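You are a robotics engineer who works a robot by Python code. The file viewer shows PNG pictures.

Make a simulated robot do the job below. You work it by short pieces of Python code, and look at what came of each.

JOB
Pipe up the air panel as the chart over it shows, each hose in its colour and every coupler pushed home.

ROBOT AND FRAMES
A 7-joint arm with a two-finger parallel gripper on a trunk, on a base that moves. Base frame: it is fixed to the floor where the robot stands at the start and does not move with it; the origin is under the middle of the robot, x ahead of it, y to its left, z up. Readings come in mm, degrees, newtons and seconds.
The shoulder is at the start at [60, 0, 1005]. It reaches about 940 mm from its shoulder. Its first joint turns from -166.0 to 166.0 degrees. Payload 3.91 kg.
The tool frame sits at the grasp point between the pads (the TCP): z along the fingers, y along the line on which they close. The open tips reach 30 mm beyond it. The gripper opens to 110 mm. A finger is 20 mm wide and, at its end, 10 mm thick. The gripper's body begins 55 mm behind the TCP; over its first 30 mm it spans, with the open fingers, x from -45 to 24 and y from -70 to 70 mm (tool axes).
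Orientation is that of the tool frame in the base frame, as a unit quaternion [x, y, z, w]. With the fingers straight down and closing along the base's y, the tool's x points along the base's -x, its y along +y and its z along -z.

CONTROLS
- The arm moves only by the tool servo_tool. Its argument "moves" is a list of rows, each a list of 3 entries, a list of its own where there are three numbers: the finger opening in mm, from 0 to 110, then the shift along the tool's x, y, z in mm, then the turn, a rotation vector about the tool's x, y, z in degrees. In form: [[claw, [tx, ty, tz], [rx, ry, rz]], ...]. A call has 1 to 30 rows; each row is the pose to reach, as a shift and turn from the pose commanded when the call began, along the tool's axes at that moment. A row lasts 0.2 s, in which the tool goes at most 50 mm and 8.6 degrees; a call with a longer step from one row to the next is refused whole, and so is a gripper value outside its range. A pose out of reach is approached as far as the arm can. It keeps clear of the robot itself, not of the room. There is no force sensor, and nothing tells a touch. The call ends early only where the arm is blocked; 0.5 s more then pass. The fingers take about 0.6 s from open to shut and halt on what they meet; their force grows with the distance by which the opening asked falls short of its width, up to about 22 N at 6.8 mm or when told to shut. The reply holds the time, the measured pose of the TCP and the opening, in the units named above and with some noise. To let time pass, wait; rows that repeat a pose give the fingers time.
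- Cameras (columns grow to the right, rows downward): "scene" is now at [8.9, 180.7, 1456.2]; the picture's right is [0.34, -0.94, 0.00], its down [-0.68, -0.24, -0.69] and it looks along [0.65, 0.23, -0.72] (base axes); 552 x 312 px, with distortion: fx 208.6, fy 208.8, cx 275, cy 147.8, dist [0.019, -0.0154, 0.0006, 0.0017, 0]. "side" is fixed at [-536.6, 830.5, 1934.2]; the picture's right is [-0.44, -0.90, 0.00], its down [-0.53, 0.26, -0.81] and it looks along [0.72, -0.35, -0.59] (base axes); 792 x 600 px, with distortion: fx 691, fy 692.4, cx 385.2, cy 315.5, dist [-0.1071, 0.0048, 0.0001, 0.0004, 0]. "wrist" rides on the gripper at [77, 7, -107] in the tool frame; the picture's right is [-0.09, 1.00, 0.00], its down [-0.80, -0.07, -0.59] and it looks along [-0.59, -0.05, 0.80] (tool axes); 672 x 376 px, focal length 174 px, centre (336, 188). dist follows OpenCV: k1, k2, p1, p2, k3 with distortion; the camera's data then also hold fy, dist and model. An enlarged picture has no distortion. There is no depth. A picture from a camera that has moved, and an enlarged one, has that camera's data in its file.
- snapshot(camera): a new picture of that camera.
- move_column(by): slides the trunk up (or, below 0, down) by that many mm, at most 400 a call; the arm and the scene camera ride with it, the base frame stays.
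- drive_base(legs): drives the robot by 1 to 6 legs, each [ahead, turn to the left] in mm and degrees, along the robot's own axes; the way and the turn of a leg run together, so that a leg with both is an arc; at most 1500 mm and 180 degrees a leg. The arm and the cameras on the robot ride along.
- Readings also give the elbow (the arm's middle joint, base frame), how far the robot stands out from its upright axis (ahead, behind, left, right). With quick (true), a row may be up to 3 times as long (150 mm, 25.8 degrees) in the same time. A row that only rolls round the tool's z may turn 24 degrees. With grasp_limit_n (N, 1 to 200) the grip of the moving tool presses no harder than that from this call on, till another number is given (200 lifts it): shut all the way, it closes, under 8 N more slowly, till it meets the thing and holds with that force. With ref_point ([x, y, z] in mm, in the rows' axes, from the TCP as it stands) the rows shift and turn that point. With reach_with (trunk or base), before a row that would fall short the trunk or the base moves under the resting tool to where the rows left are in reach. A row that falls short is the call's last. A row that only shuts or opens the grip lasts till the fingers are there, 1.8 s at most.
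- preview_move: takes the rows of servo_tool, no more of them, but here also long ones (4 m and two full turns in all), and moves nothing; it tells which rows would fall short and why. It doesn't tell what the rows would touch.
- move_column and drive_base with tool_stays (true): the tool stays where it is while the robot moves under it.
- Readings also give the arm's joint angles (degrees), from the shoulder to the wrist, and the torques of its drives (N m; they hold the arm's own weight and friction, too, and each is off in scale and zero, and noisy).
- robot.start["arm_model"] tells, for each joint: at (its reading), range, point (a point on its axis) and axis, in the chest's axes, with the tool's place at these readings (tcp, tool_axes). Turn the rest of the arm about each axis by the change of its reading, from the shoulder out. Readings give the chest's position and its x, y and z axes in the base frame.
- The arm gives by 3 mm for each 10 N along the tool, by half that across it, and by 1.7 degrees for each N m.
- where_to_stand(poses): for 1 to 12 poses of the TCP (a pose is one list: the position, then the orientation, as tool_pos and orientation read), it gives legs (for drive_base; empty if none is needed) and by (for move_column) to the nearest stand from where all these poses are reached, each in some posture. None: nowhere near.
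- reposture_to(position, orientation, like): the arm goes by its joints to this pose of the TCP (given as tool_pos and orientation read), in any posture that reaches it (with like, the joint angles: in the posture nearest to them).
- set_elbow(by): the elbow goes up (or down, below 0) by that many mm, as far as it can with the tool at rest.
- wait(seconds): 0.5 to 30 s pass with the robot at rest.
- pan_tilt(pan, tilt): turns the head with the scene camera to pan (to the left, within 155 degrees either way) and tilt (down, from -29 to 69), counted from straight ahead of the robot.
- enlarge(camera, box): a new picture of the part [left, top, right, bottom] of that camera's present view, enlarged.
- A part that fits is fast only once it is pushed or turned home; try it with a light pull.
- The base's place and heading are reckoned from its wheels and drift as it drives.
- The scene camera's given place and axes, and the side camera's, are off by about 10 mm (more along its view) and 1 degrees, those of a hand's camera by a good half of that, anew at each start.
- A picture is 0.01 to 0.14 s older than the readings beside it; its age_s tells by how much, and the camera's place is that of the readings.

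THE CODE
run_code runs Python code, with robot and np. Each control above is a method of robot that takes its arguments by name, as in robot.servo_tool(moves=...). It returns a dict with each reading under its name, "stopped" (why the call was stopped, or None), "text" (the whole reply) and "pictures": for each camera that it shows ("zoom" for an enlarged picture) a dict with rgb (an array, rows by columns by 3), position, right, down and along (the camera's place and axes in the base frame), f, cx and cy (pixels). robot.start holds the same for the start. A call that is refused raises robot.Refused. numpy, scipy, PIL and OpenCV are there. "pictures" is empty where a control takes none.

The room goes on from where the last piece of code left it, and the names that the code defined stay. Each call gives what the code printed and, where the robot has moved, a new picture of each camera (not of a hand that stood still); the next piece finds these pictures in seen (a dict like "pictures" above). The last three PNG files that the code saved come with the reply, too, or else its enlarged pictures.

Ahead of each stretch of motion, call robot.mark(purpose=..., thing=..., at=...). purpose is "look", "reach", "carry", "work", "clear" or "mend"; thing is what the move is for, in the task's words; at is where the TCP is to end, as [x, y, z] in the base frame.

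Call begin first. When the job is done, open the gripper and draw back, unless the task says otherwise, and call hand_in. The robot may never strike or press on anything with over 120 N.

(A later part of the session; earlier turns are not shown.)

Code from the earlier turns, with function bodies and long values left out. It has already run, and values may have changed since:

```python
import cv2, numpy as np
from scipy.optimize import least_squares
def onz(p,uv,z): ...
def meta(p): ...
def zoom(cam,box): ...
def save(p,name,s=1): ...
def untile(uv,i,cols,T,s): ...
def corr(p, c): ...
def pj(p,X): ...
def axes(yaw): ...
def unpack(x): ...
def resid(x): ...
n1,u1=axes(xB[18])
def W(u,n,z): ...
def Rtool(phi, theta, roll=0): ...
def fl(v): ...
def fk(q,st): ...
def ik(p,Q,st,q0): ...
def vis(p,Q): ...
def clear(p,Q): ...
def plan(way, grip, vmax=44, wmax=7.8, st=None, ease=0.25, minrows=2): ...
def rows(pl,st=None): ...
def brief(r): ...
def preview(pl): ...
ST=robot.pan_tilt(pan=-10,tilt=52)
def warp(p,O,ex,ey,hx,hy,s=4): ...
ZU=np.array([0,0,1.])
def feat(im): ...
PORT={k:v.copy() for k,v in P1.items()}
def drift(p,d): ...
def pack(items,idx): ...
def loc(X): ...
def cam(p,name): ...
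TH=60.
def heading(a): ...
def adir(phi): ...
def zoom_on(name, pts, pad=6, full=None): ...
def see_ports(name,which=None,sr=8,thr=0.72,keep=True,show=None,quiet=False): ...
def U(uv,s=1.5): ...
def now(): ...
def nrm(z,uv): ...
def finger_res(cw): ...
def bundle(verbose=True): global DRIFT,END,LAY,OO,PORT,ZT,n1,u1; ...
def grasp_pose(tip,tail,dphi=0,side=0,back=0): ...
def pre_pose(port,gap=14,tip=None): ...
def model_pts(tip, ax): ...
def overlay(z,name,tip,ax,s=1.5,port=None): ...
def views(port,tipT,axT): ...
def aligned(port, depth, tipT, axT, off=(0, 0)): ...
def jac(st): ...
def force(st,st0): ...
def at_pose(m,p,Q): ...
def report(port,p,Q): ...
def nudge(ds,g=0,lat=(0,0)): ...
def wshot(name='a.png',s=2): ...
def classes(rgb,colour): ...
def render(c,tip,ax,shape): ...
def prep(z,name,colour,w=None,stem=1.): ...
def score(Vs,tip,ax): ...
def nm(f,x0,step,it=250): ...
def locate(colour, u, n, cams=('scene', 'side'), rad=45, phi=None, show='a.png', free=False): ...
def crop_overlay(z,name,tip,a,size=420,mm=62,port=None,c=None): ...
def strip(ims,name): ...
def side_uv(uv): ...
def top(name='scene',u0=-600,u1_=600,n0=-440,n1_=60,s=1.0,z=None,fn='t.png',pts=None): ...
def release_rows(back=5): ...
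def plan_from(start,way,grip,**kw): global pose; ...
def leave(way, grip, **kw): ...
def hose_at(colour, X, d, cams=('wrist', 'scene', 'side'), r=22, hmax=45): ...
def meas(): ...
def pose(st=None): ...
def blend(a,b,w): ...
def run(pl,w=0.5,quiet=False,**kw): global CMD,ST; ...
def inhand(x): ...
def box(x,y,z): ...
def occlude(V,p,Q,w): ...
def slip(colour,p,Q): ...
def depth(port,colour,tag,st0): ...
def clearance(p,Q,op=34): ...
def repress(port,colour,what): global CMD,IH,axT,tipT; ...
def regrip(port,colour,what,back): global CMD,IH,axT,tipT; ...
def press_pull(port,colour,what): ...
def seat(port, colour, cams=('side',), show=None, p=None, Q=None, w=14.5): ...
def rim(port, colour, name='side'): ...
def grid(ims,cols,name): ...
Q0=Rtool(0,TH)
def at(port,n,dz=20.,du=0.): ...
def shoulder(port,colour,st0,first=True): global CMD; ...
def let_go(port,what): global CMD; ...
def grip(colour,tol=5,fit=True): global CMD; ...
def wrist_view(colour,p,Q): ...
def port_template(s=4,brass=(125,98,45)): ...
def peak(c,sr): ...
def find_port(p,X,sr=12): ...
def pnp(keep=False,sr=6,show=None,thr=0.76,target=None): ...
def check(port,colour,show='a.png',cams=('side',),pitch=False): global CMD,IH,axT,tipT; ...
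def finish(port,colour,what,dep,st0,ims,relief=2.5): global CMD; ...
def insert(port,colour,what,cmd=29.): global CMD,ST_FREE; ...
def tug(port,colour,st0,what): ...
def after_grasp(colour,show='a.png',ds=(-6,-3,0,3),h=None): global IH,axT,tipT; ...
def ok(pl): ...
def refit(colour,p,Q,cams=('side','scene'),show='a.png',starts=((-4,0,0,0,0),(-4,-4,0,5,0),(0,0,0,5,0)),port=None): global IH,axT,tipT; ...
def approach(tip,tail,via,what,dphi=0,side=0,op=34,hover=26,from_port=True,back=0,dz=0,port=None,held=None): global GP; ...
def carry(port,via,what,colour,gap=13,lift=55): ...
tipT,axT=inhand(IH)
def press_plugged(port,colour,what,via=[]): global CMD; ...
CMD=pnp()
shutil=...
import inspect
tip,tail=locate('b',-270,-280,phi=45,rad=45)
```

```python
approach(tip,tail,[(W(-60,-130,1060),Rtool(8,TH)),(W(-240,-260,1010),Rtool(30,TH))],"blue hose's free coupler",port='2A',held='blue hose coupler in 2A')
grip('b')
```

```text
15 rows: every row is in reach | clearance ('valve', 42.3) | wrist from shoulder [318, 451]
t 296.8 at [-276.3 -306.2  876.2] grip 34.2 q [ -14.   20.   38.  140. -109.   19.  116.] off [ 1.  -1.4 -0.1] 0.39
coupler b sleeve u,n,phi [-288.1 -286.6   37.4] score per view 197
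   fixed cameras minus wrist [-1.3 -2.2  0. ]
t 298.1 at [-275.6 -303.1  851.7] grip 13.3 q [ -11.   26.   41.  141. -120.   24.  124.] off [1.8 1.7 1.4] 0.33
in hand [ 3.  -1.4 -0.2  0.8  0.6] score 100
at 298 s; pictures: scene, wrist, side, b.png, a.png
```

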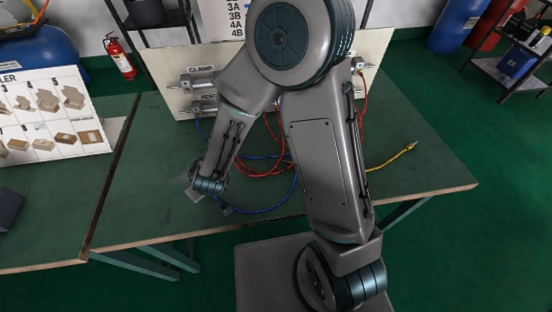

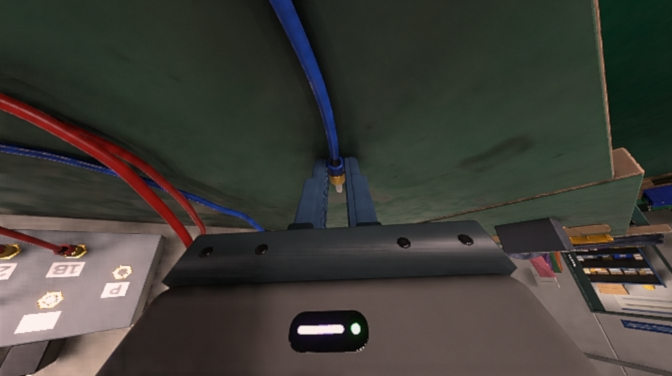

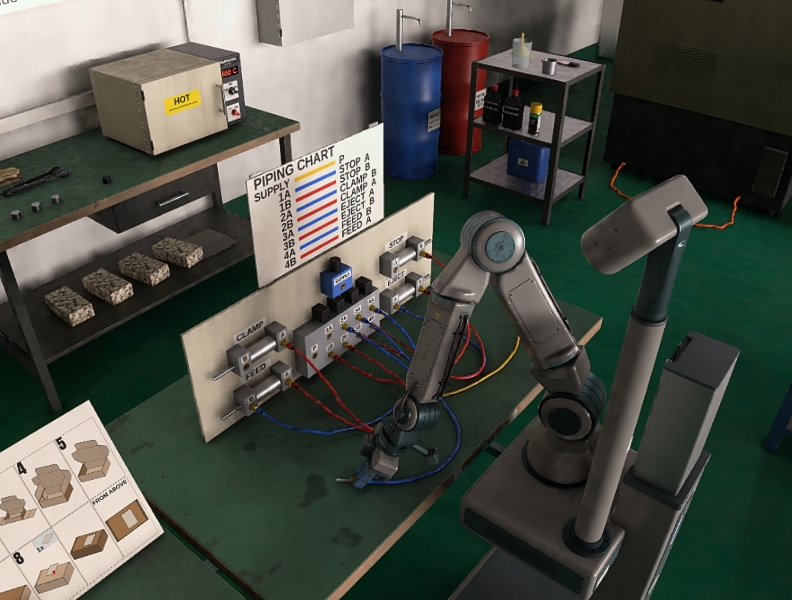

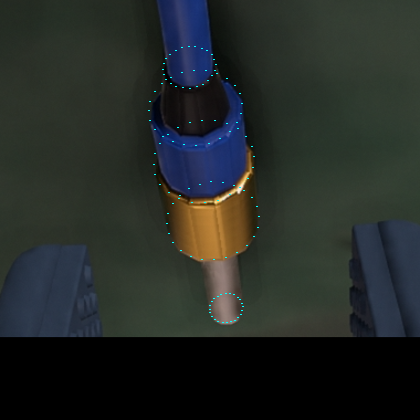

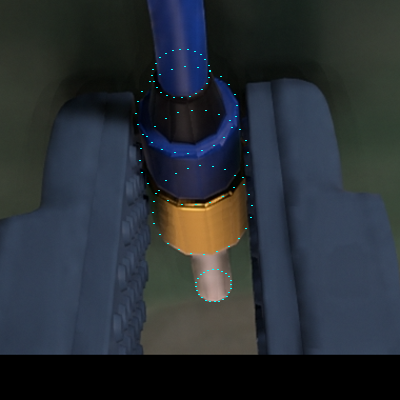

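```python
carry('CLB',[(W(-300,-240,1020),Rtool(12,TH))],'blue hose coupler to CLAMP B','b')
```

```text
11 rows: every row is in reach | clearance ('cylL', 50.2) | wrist from shoulder [320, 571]
t 300.8 at [-307.3  -69.6 1018.3] grip 13.6 q [-12.  33.  38.  89. -52.  52.  71.] off [ 0.7  4.  -0.9] 0.22
pnp ['SUP', '1A', 'CLB'] shift [-2.8 -1.8 -1.4] rms 0.05
in hand [ 3.  -1.4 -0.2  0.8  0.6] -> [ 1.5 -0.8 -0.2  1.1  1. ] score 124
tip rel CLB [ -2.46 -12.31  -1.63] axis [ -0.68 100.     0.26]
at 301 s; pictures: scene, wrist, side, a.png
```

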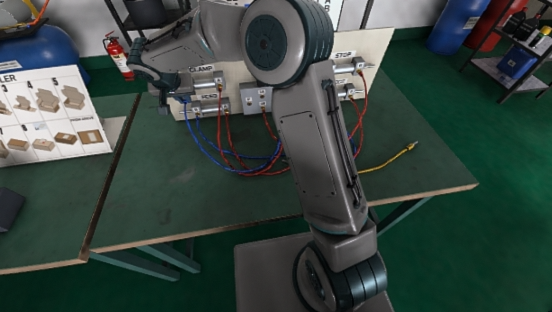

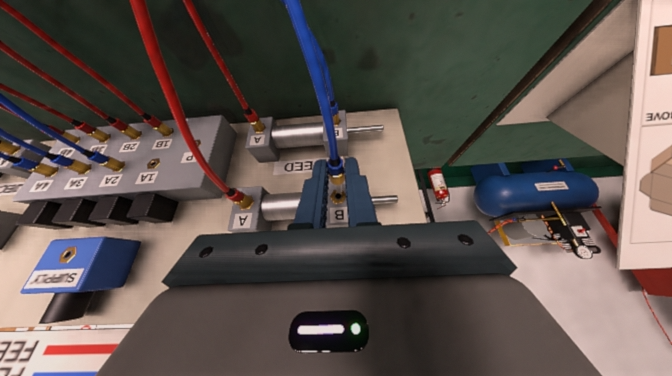

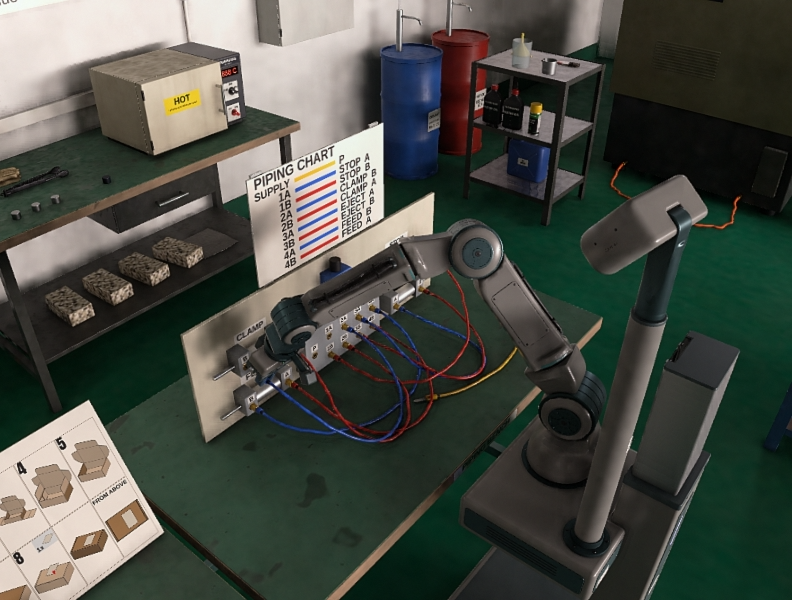

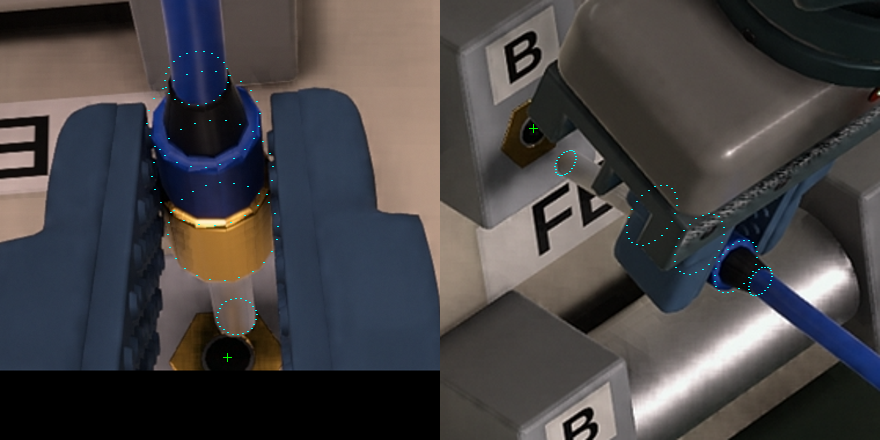

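```python
insert('CLB','b','blue hose coupler into CLAMP B',cmd=24)
```

```text
pnp ['SUP', '1A'] shift [-1.3 -2.  -1.8] rms 0.02
   entered tip [ 0.3 10.9  1.9] slip 1.4 force [3.3 0.2 3.9]
pnp ['SUP', '1A'] shift [-1.7 -1.3 -1.4] rms 0.04
   pushed tip [ 0.7 16.3  1.2] slip -2.3 force [ 1.8 10.2  5.7]
pnp ['SUP', '1A'] shift [-1.9 -1.5 -1.2] rms 0.05
pnp ['SUP', '1A'] shift [-1.4 -0.8 -0.8] rms 0.03
   shoulder press: tcp [  0.2 -43.4  19.1] force [-0.5  4.   3. ] grip 13.4 rim 14.35
CHECK SEAT
at 308 s; pictures: scene, wrist, side, a.png
```

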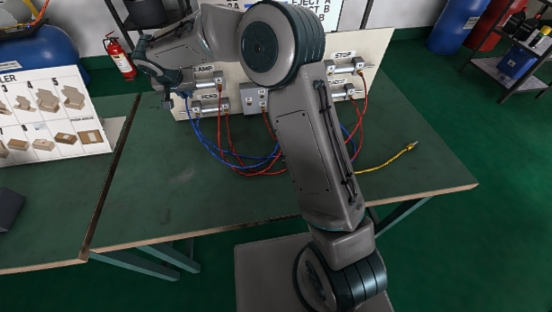

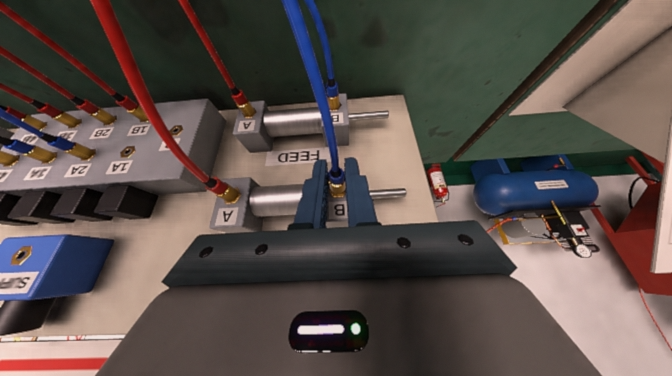

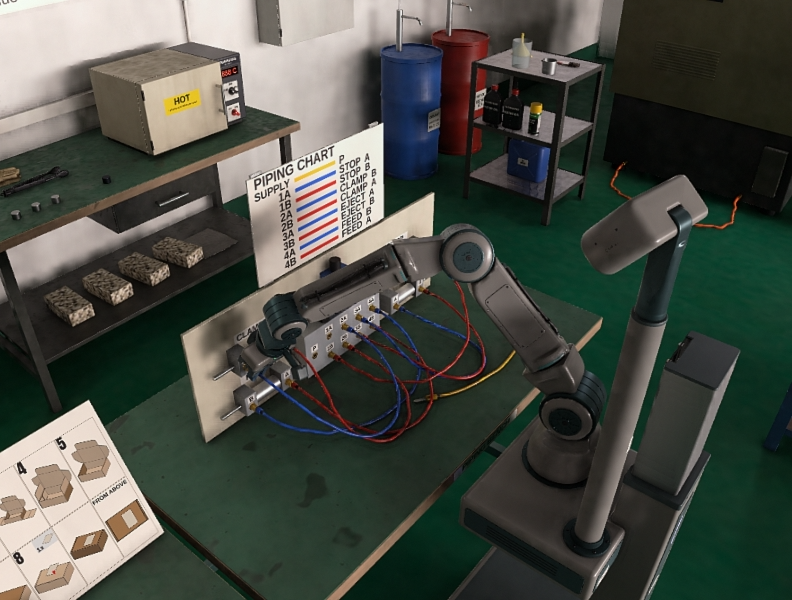

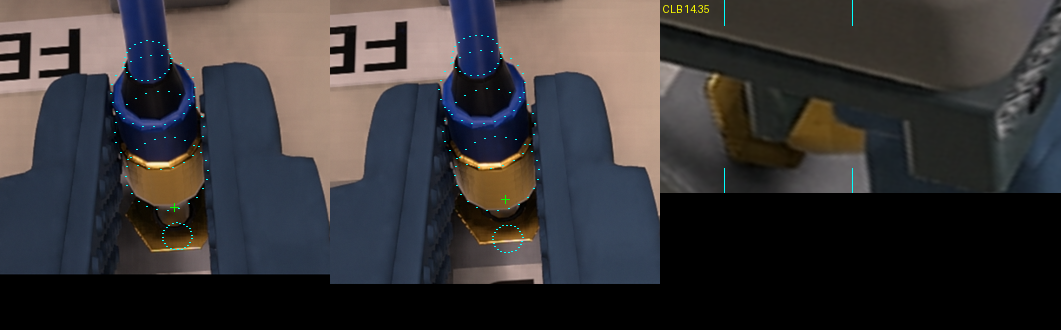

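```python
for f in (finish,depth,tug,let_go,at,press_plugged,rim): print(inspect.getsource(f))
p,Q=pnp(target='CLB'); print(loc(p)-loc(PORT['CLB']), loc(CMD[0])-loc(PORT['CLB']))
check('CLB','b',pitch=True)
```

```text
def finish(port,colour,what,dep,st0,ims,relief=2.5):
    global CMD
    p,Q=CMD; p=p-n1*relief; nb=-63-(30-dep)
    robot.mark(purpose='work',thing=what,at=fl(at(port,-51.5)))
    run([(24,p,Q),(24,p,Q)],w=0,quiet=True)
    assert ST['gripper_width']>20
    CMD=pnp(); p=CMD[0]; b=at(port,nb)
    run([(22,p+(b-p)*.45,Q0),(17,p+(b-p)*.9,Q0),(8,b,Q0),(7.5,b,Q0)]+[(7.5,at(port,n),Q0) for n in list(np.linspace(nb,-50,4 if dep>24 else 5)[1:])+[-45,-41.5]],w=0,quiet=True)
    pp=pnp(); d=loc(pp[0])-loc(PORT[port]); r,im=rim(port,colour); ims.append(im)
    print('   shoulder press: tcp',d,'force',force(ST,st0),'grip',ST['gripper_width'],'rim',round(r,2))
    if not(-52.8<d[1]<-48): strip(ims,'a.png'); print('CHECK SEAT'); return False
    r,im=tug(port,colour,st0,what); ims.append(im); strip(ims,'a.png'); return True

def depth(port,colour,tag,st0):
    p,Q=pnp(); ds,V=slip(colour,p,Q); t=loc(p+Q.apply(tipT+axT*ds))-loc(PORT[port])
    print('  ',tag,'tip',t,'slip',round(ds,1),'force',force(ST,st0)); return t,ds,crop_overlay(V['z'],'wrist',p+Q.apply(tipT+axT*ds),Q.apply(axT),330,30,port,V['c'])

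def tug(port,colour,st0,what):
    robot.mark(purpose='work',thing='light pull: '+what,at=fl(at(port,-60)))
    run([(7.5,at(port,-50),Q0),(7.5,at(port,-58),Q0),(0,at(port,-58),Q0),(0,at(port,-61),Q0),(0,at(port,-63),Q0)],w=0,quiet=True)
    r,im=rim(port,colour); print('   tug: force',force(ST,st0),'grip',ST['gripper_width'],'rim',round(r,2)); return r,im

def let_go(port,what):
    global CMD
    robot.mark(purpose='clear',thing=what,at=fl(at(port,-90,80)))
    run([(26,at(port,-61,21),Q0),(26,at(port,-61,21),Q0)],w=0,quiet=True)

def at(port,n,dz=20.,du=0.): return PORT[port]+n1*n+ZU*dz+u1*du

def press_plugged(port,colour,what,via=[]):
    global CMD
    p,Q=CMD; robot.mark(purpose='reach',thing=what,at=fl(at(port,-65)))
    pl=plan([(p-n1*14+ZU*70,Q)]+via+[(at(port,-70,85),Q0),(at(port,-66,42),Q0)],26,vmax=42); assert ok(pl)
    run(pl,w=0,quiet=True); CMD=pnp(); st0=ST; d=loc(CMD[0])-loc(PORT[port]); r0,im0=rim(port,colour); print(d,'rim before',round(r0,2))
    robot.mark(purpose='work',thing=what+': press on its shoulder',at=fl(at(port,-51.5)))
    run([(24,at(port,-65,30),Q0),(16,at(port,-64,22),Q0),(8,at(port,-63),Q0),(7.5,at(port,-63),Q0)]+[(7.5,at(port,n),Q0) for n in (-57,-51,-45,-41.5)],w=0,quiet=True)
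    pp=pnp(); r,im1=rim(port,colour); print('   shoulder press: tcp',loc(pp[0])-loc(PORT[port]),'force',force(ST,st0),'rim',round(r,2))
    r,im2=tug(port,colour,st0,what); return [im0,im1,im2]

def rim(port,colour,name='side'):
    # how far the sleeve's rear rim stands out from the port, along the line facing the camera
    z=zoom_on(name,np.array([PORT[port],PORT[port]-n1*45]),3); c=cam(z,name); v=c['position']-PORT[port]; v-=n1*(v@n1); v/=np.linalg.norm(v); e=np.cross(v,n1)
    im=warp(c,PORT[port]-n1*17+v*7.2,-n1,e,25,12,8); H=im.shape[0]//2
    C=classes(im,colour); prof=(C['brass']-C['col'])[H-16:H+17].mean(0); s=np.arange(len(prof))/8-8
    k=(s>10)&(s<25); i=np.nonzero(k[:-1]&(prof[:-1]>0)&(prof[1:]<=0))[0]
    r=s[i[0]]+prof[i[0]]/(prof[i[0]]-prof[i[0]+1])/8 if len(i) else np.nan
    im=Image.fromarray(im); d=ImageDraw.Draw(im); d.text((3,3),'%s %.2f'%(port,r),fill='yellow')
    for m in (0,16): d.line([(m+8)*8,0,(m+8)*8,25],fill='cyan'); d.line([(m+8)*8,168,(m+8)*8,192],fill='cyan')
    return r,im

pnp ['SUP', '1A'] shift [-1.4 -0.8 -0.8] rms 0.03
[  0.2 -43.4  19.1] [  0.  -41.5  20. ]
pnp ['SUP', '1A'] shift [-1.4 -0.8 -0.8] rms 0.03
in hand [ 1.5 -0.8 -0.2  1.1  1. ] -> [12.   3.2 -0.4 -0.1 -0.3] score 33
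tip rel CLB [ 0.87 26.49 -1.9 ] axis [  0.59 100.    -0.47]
at 308 s; pictures: a.png
```

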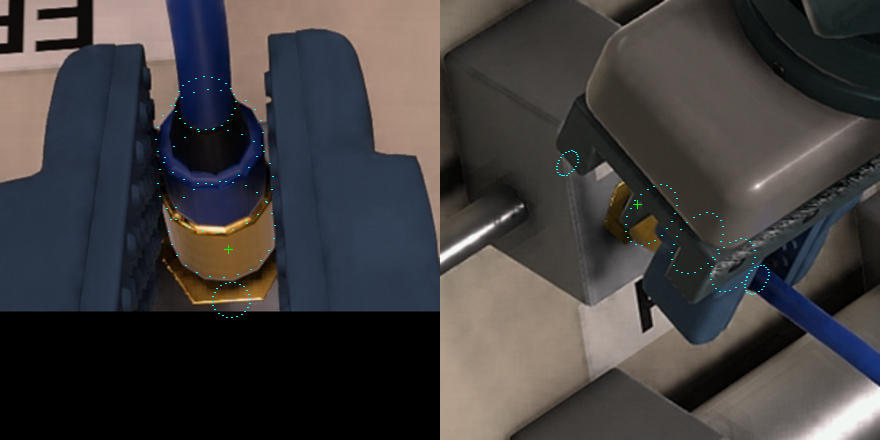

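```python
p,Q=CMD
Vw=wrist_view('b',p,Q)
Vs_=prep(zoom_on('side',np.array([PORT['CLB'],PORT['CLB']-n1*66]),4),'side','b',stem=0.); occlude(Vs_,p,Q,14.5)
res=[(round(score([Vw],PORT['CLB']+n1*d,n1)),round(score([Vs_],PORT['CLB']+n1*d,n1)),d) for d in range(10,31,1)]
print(res)
d=max(res,key=lambda r:r[0]+r[1])[2]
strip([crop_overlay(V['z'],V['name'],PORT['CLB']+n1*d,n1,520,34 if V['name']=='wrist' else 50,'CLB',V['c']) for V in (Vw,Vs_)],'a.png')
print(d)
```

```text
[(-90, -28, 10), (-82, -26, 11), (-71, -24, 12), (-58, -19, 13), (-45, -15, 14), (-35, -10, 15), (-24, -5, 16), (-13, 0, 17), (-2, 3, 18), (9, 6, 19), (19, 9, 20), (30, 10, 21), (40, 11, 22), (46, 10, 23), (46, 10, 24), (41, 8, 25), (35, 7, 26), (24, 6, 27), (12, 4, 28), (3, 3, 29), (-4, 2, 30)]
23
at 308 s; pictures: a.png
```

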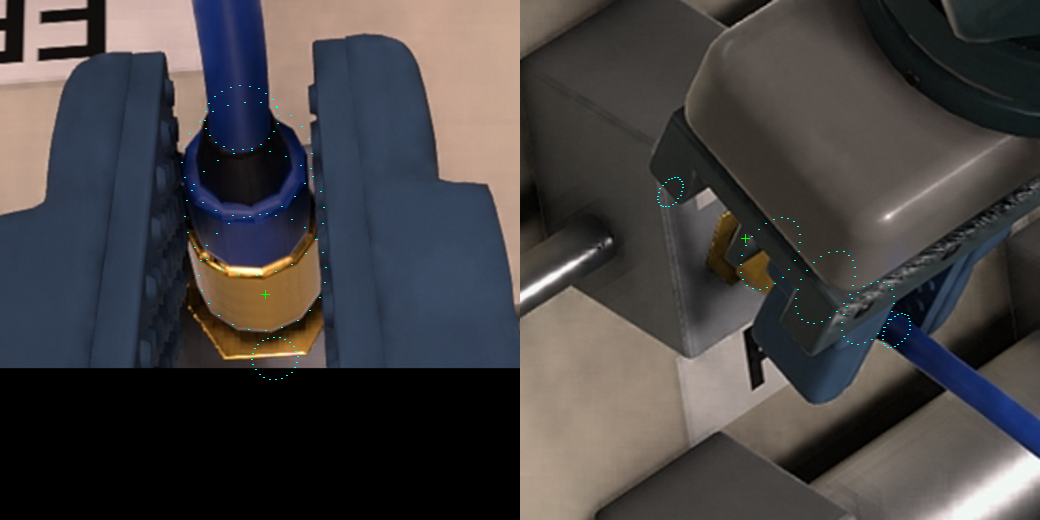

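```python
def finish(port,colour,what,dep,st0,ims,relief=2.5,purpose='work'):
    global CMD
    p,Q=CMD; p=p-n1*relief; nb=-63-(30-dep)
    robot.mark(purpose=purpose,thing=what,at=fl(at(port,-51.5)))
    run([(24,p,Q),(24,p,Q)],w=0,quiet=True)
    assert ST['gripper_width']>20
    CMD=pnp(); p=CMD[0]; b=at(port,nb)
    run([(22,p+(b-p)*.45,Q0),(17,p+(b-p)*.9,Q0),(8,b,Q0),(7.5,b,Q0)],w=0,quiet=True)
    if ST['gripper_width']>10.8:
        print('fingers not behind the collar',ST['gripper_width']); strip(ims+[rim(port,colour)[1]],'a.png'); return False
    run([(7.5,at(port,n),Q0) for n in list(np.linspace(nb,-50,4 if dep>24 else 5)[1:])+[-45,-41.5]],w=0,quiet=True)
    pp=pnp(); d=loc(pp[0])-loc(PORT[port]); r,im=rim(port,colour); ims.append(im)
    print('   shoulder press: tcp',d,'force',force(ST,st0),'grip',ST['gripper_width'],'rim',round(r,2))
    if not(-52.8<d[1]<-48): strip(ims,'a.png'); print('CHECK SEAT'); return False
    r,im=tug(port,colour,st0,what); ims.append(im); strip(ims,'a.png'); return True
finish('CLB','b','blue hose coupler into CLAMP B',21,ST_FREE,[],relief=0.,purpose='mend')
```

```text
pnp ['SUP', '1A'] shift [-1.7 -1.2 -1.1] rms 0.04
pnp ['SUP', '1A'] shift [-1.3 -1.1 -1. ] rms 0.02
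   shoulder press: tcp [ -0.8 -51.1  19.7] force [-3.  18.2  2.8] grip 9.0 rim 16.38
   tug: force [-0.1 -7.1  0. ] grip 5.3 rim 17.29
at 313 s; pictures: scene, wrist, side, a.png
```

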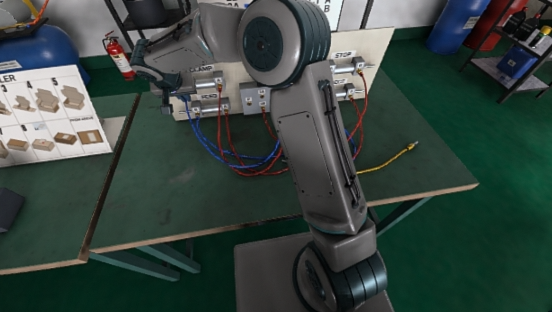

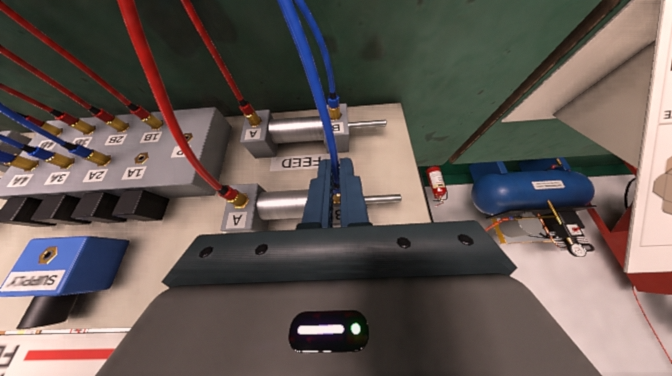

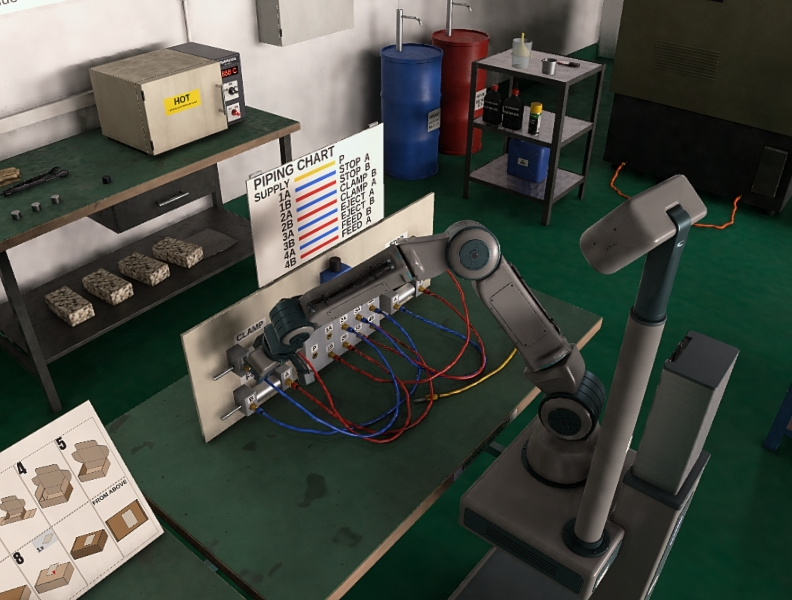

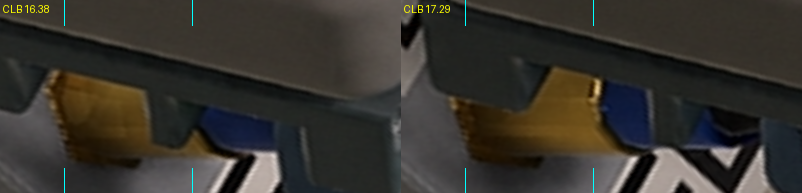

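```python
z=zoom('side',[340,280,560,450]); save(z,'a.png')
top('side',-450,620,-460,60,1.2)
print(ST['text'])
```

```text
clock: 312.9
tool_pos: [564.1, 574.4, 1013.4]
orientation: [-0.2, 0.944, 0.054, 0.257]
gripper_width: 5.3
joint angles: [-12.4, 33.2, 36.1, 88.5, -52.4, 50.2, 70.0]
joint torques: [-2.82, -18.26, 6.02, -5.92, 0.55, 0.39, 0.01]
elbow: [378.4, 211.4, 1306.7]
joints allow a turn about the tool's z of: [180.0, -250.0]
trunk travel left (down, up): [-450.0, 160.0]
robot x, y, heading: [147.7, 31.9, 23.8]
stands out: [623.0, 250.0, 385.0, 258.0]
chest position: [148.8, 31.0, 1004.9]
chest axes: [[0.9153, 0.4028, -0.0009], [-0.4028, 0.9153, -0.0002], [0.0007, 0.0005, 1.0]]
head pan, tilt: [-10.0, 51.9]
at 313 s; pictures: a.png, t.png
```

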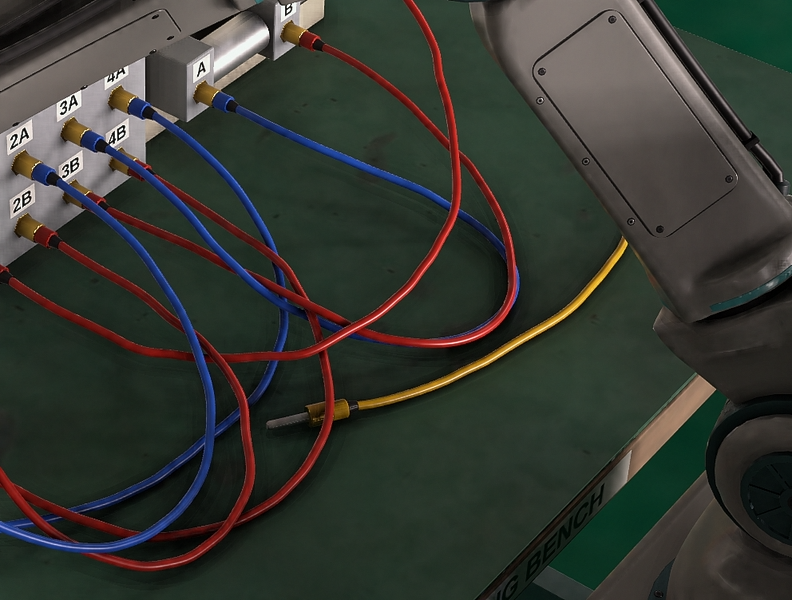

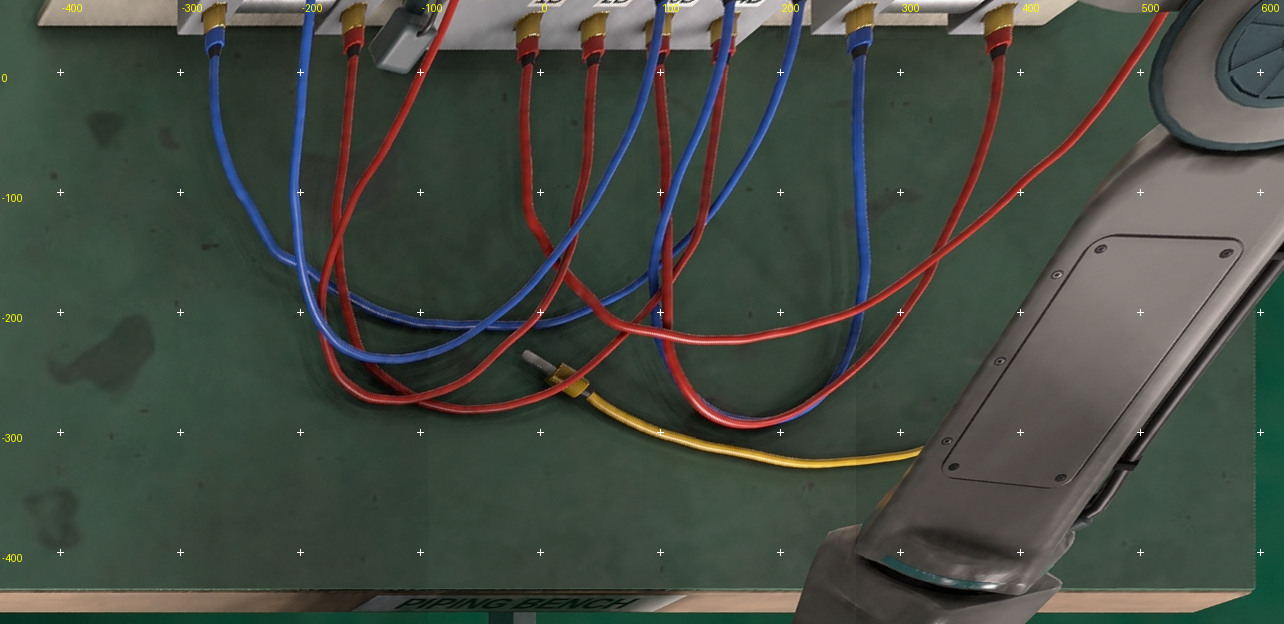

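```python
tip,tail=locate('y',465,-255,phi=-65,rad=35,cams=('scene',))
print(loc(tip),loc(tail))
```

```text
coupler y sleeve u,n,phi [ 459.3 -255.7  -67.3] score per view 281
[ 494.3 -241.   826.4] [ 433.5 -266.5  826.4]
at 313 s; pictures: a.png
```

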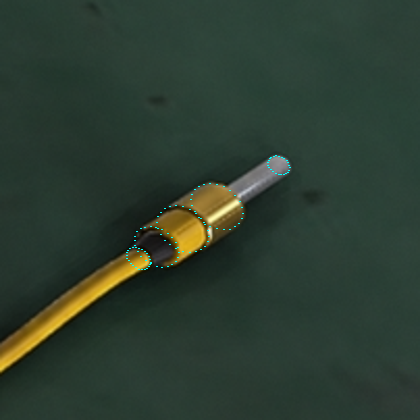

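```python
approach(tip,tail,[(W(-230,-140,1110),Rtool(-5,TH)),(W(150,-200,1110),Rtool(-30,TH)),(W(420,-265,1040),Rtool(-60,TH))],"yellow hose's coupler",port='CLB',held='blue hose coupler in CLAMP B')
grip('y')
```

```text
25 rows: every row is in reach | clearance ('cylL', 42.5) | wrist from shoulder [417, 576]
t 319.2 at [ 442.3 -262.2  878.2] grip 33.3 q [ 33.  29. -17. 118. -17.   6.  37.] off [1.5 1.3 1.8] 0.08
coupler y sleeve u,n,phi [ 462.4 -255.2  -67.8] score per view 222
   fixed cameras minus wrist [-3.1 -0.4  0. ]
t 320.4 at [ 444.2 -264.6  851.1] grip 13.6 q [ 33.  33. -18. 118. -16.   2.  38.] off [ 3.3 -1.2  0.8] 0.07
in hand [ 1.3 -1.1  0.1  0.3 -0.5] score 120
at 320 s; pictures: scene, wrist, side, b.png, a.png
```

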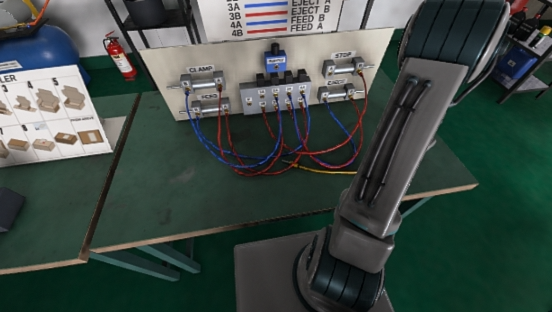

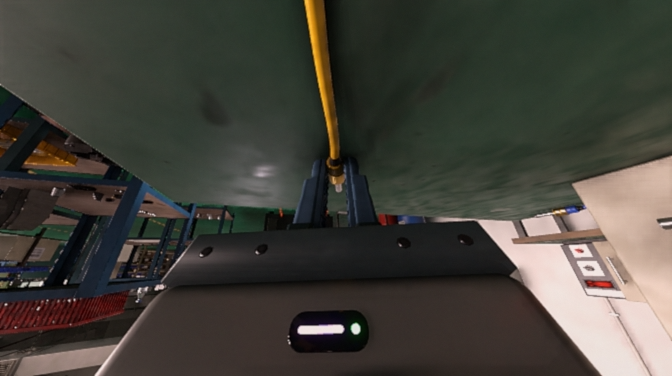

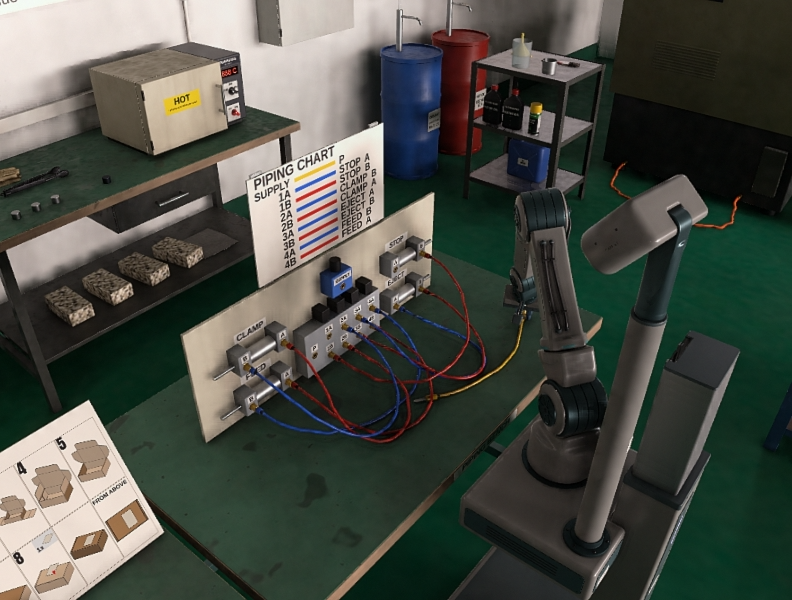

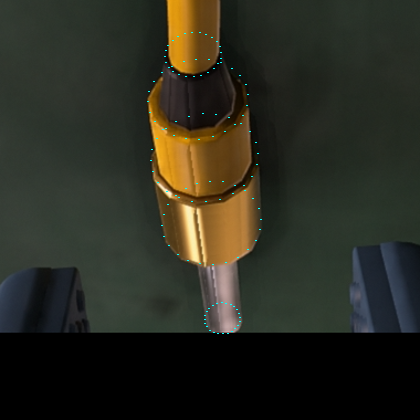

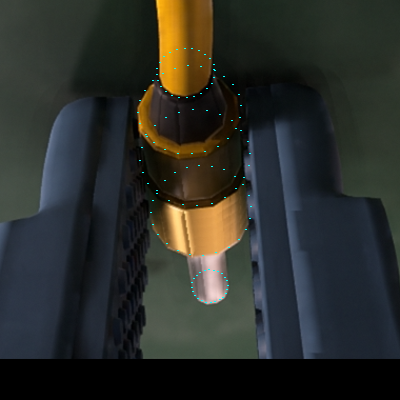

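```python
p,Q=CMD
way=[(W(470,-262,900),Q),(W(520,-280,1020),Rtool(-72,TH)),(W(440,-300,1330),Rtool(-75,TH)),(W(100,-300,1330),Rtool(-75,TH)),(W(-150,-285,1310),Rtool(-72,TH))]
pl=plan(way,0,vmax=42)
assert ok(pl)
robot.mark(purpose='carry',thing='yellow hose to P',at=fl(way[-1][0])); run(pl);
```

```text
28 rows: every row is in reach | clearance ('cylR', 223.4) | wrist from shoulder [445, 620]
t 326.5 at [-148.9 -285.1 1310. ] grip 13.6 q [ 15.   5.  65.  76. -33. 115. 112.] off [ 1.1 -0.1 -0. ] 0.37
at 327 s; pictures: scene, wrist, side
```

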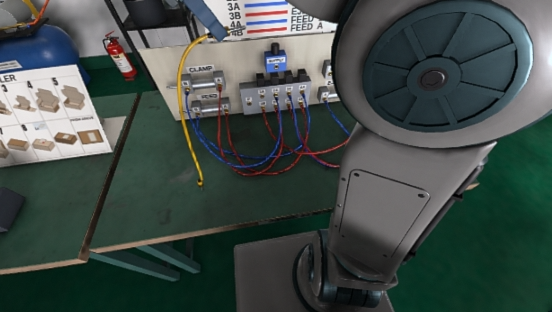

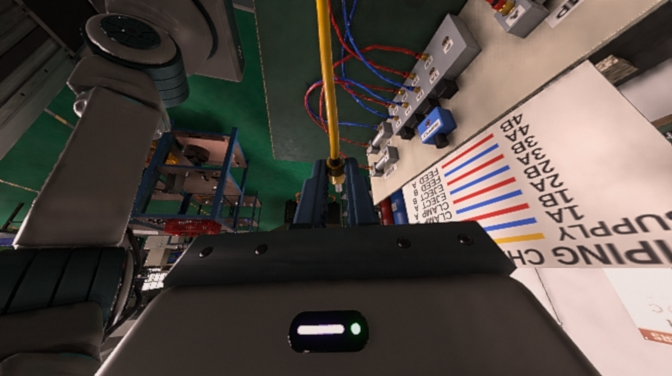

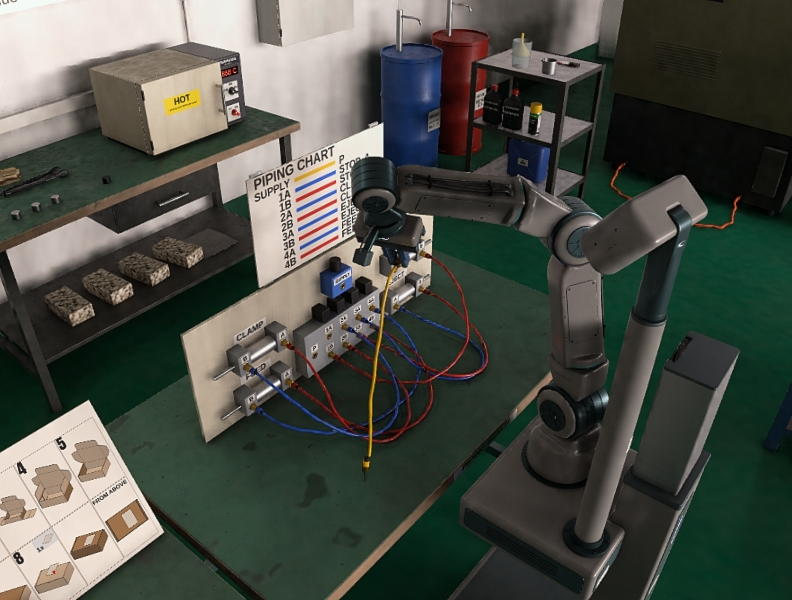

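```python
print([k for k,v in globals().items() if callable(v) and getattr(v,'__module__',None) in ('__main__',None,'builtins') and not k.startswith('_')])
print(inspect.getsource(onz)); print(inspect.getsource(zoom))
cs=cam(seen['scene'],'scene'); cd=cam(seen['side'],'side')
r=least_squares(lambda X:np.r_[pj(cs,X)-[201.5,187],pj(cd,X)-[364,479]],W(-260,-315,830)); print(loc(r.x),r.fun)
zw=zoom('wrist',[60,60,400,260]); save(zw,'a.png'); ZW1=zw; print(zw['rgb'].shape)
```

```text
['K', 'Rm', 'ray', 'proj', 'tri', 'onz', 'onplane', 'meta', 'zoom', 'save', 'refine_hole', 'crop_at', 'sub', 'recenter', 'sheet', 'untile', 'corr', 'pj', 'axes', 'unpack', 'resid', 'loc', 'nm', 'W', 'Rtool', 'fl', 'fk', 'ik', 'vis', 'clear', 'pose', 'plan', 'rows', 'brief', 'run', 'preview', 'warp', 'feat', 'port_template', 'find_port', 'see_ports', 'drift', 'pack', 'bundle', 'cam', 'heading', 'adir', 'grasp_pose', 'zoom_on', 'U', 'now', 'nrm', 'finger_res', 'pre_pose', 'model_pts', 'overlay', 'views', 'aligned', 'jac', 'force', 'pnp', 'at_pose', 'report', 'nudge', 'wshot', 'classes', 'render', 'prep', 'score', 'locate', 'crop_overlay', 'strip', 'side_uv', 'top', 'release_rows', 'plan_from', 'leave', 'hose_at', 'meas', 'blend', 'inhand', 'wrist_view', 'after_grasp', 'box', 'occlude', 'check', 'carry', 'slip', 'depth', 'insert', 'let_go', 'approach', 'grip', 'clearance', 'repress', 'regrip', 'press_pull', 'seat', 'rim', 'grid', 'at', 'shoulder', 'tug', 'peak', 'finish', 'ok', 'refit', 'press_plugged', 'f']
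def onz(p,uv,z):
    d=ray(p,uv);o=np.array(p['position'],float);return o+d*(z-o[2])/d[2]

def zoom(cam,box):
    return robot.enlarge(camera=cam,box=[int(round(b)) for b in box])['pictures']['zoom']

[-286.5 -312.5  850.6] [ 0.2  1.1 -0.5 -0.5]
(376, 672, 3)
at 331 s; pictures: a.png
```

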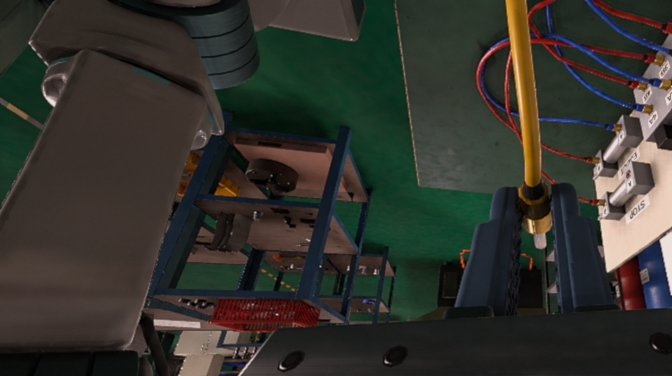

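```python
cw=cam(ZW1,'wrist')
for nme,uv in [('rack near leg (front)',(346,127)),('rack near leg 2',(224,113)),('rack far leg',(368,188)),('rack2 leg',(386,247)),('cable',(463,252)),('machine',(440,265))]: print(nme,loc(onz(cw,uv,0)))
print('table corner',loc(onz(cw,(418,186),818)))
for nme,uv in [('blue leg',(769,447)),('cable l',(612,185)),('cable m',(700,228)),('cable r',(735,222)),('cart leg',(552,225)),('cart leg2',(466,188)),('drum',(410,178)),('machine',(608,160)),('machine2',(780,215)),('bench leg',(57,410))]: print(nme,loc(onz(cd,uv,0)))
print('robot',loc(np.array([147.7,31.9,0])), np.degrees(np.arctan2(n1[1],n1[0])))
```

```text
rack near leg (front) [1379.7 -954.     0. ]
rack near leg 2 [ 1397.4 -1538.6     0. ]
rack far leg [2021.1 -963.8    0. ]
rack2 leg [ 3178.4 -1013.9     0. ]
cable [3198.  -225.4    0. ]
machine [3671.9 -477.6    0. ]
table corner [ 610.1 -431.4  818. ]
blue leg [1379.4 -955.8    0. ]
cable l [3233.7  561.6    0. ]
cable m [3020.3 -113.3    0. ]
cable r [3252.4 -260.4    0. ]
cart leg [2454.8  599.8    0. ]
cart leg2 [2548.8 1283.1   -0. ]
drum [2436.8 1661.5    0. ]
machine [3620.5  765.2    0. ]
machine2 [3560.1 -464.3    0. ]
bench leg [-286.7 1397.5    0. ]
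robot [  20.8 -658.6    0. ] 23.786326425902544
at 331 s; pictures: none, as the robot has not moved
```

```python
pp,pQ=aligned('P',-13,tipT,axT)
way=[(W(-330,-335,1312),Rtool(-72,TH)),(W(-325,-335,1280),Rtool(-72,TH)),(W(-215,-322,1243),Rtool(-70,TH)),(W(-100,-295,1152),Rtool(-58,TH)),(W(-68,-220,1040),Rtool(-25,TH)),(pp-n1*45+ZU*12,pQ),(pp,pQ)]
pl=plan(way,0,vmax=36)
assert ok(pl)
robot.mark(purpose='carry',thing='yellow hose coupler to P',at=fl(pp)); run(pl); check('P','y',pitch=True)
```

```text
25 rows: would fall short: row 5, 6 (row 5: joint 6 at its end (1 is at the shoulder); short by 13.0 mm and 0.0 degrees; another posture of the arm reaches the last pose; with reach_with the robot looks for a place from which the rows are in reach) | clearance ('valve', 48.5) | wrist from shoulder [384, 686]
Traceback (most recent call last):
  File "code117", line 4, in <module>
    assert ok(pl)
           ~~^^^^
AssertionError
at 335 s; pictures: scene, wrist, side
```

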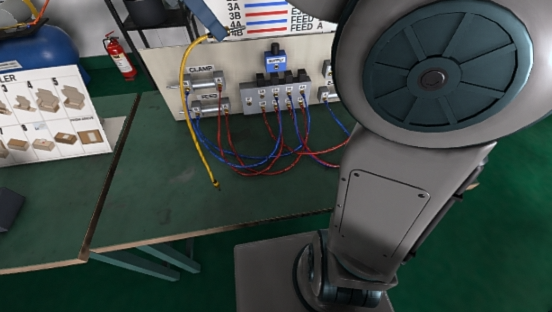

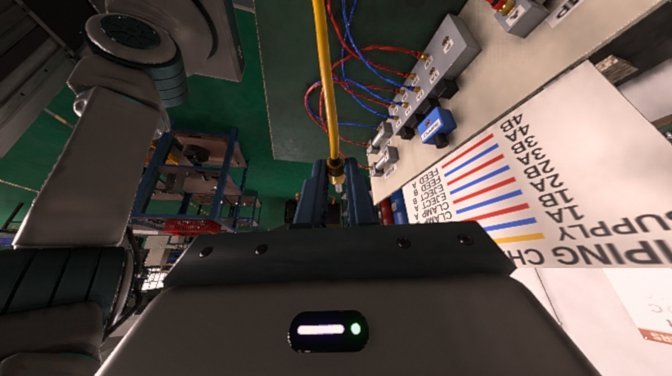

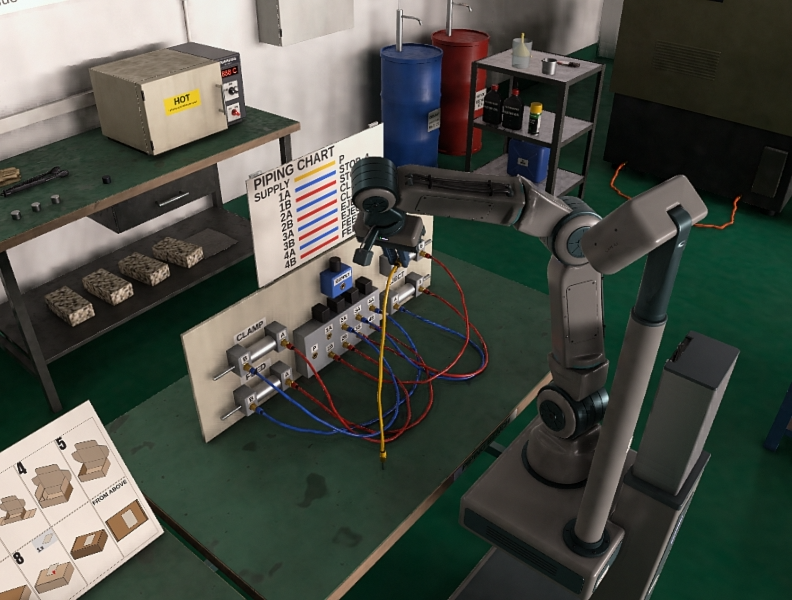

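```python
def ytip():
    out=[]
    a=robot.snapshot(camera='side')['pictures']['side']; b=robot.snapshot(camera='scene')['pictures']['scene']
    for pic,bx in ((a,(330,420,440,500)),(b,(170,150,260,205))):
        im=pic['rgb'][bx[1]:bx[3],bx[0]:bx[2]]; m=classes(im,'y')['brass']>0.1; ys,xs=np.nonzero(m); k=ys>=ys.max()-4
        out.append((xs[k].mean()+bx[0],ys[k].mean()+bx[1]))
    r=least_squares(lambda X:np.r_[pj(cam(a,'side'),X)-out[0],pj(cam(b,'scene'),X)-out[1]],W(-260,-315,860)); return loc(r.x),np.round(out[0])
for i in range(8): print(ytip())
```

```text
(array([-236.3, -409.1,  862.6]), array([433., 497.]))
(array([-214.8, -391.8,  832.6]), array([433., 497.]))
(array([-214.9, -392.4,  831.9]), array([433., 497.]))
(array([-235.7, -409.5,  860.8]), array([433., 497.]))
(array([-234.2, -407.2,  859.2]), array([433., 497.]))
(array([-212.8, -390. ,  829.3]), array([433., 497.]))
(array([-220.3, -396.9,  840.1]), array([433., 497.]))
(array([-236.4, -409.3,  862.1]), array([433., 497.]))
at 341 s; pictures: none, as the robot has not moved
```

```python
way=[(W(-385,-265,1312),Rtool(-25,TH)),(W(-375,-265,1268),Rtool(-25,TH)),(W(-240,-270,1232),Rtool(-30,TH)),(W(-110,-255,1140),Rtool(-30,TH)),(W(-72,-200,1035),Rtool(-15,TH)),(pp-n1*45+ZU*12,pQ),(pp,pQ)]
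pl=plan(way,0,vmax=36)
assert ok(pl)
robot.mark(purpose='carry',thing='yellow hose coupler to P',at=fl(pp)); run(pl); check('P','y',pitch=True)
```

```text
26 rows: every row is in reach | clearance ('valve', 48.5) | wrist from shoulder [388, 685]
t 348.4 at [-104.2  -69.5  923. ] grip 13.6 q [  2.  25.  22. 115. -56.  20.  65.] off [-0.3  2.6 -0.6] 0.28
pnp ['P', 'STA'] shift [-0.9 -1.1 -1.1] rms 0.01
in hand [ 1.3 -1.1  0.1  0.3 -0.5] -> [ 1.7 -1.3 -0.   1.  -0.6] score 137
tip rel P [ -0.99 -10.94  -1.15] axis [ 0.03 99.99  1.61]
at 348 s; pictures: scene, wrist, side, a.png
```

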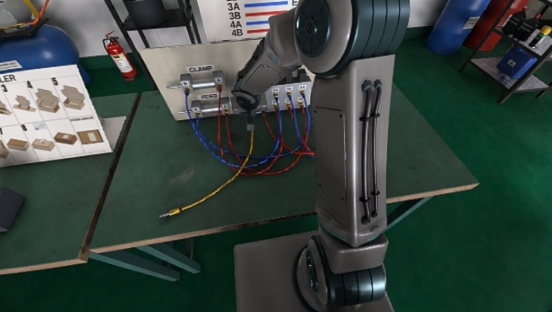

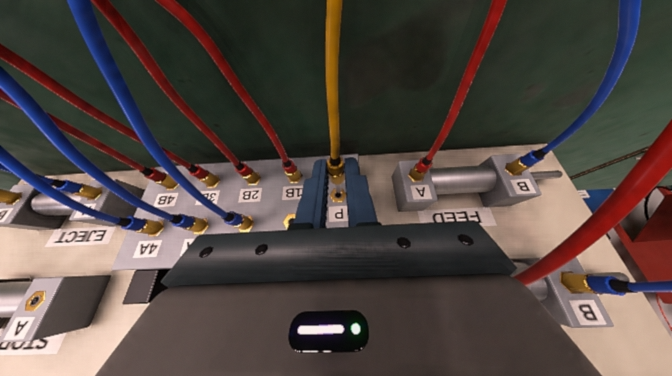

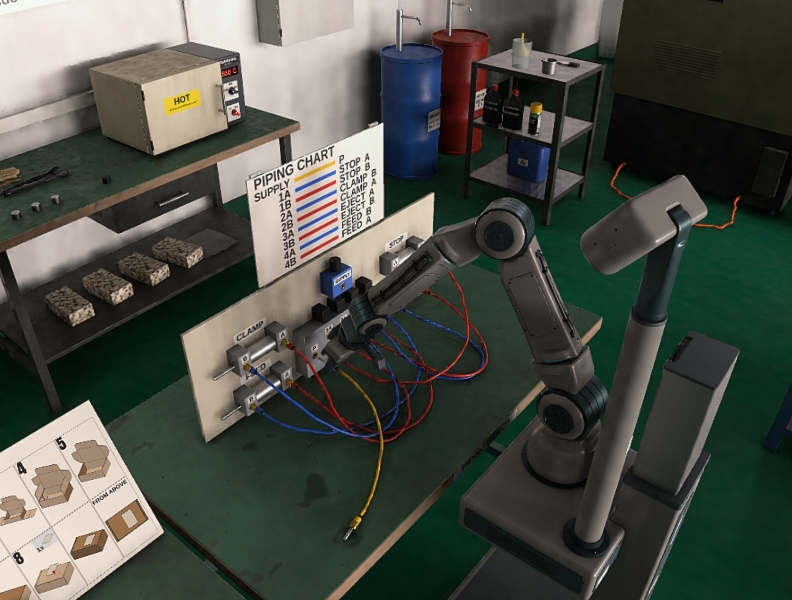

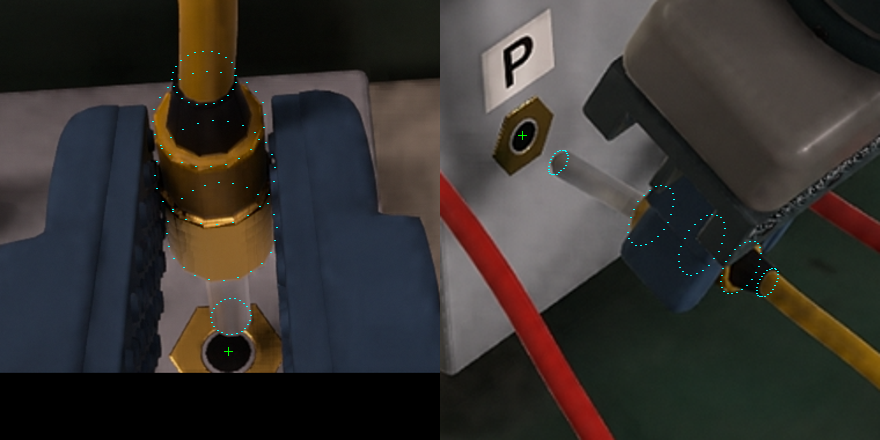

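```python
insert('P','y','yellow hose coupler into P',cmd=24)
```

```text
pnp ['1A'] shift [-1.9 -0.6 -0.9] rms 0.01
   entered tip [-0.3 10.2  0.4] slip 0.9 force [-1.7  1.3  1.9]
pnp ['1A'] shift [-1.6 -0.8 -1.7] rms 0.02
   pushed tip [-0.  19.7 -0.6] slip 0.1 force [-2.2 12.1  4.1]
pnp [] shift [-1.1 -0.8 -0.7] rms None
pnp ['1A'] shift [-1.4 -0.8 -1. ] rms 0.01
   shoulder press: tcp [  0.9 -50.9  19. ] force [ 1.  24.7  0.9] grip 9.1 rim nan
   tug: force [ 0.3 -7.   0.5] grip 5.8 rim nan
at 357 s; pictures: scene, wrist, side, a.png
```

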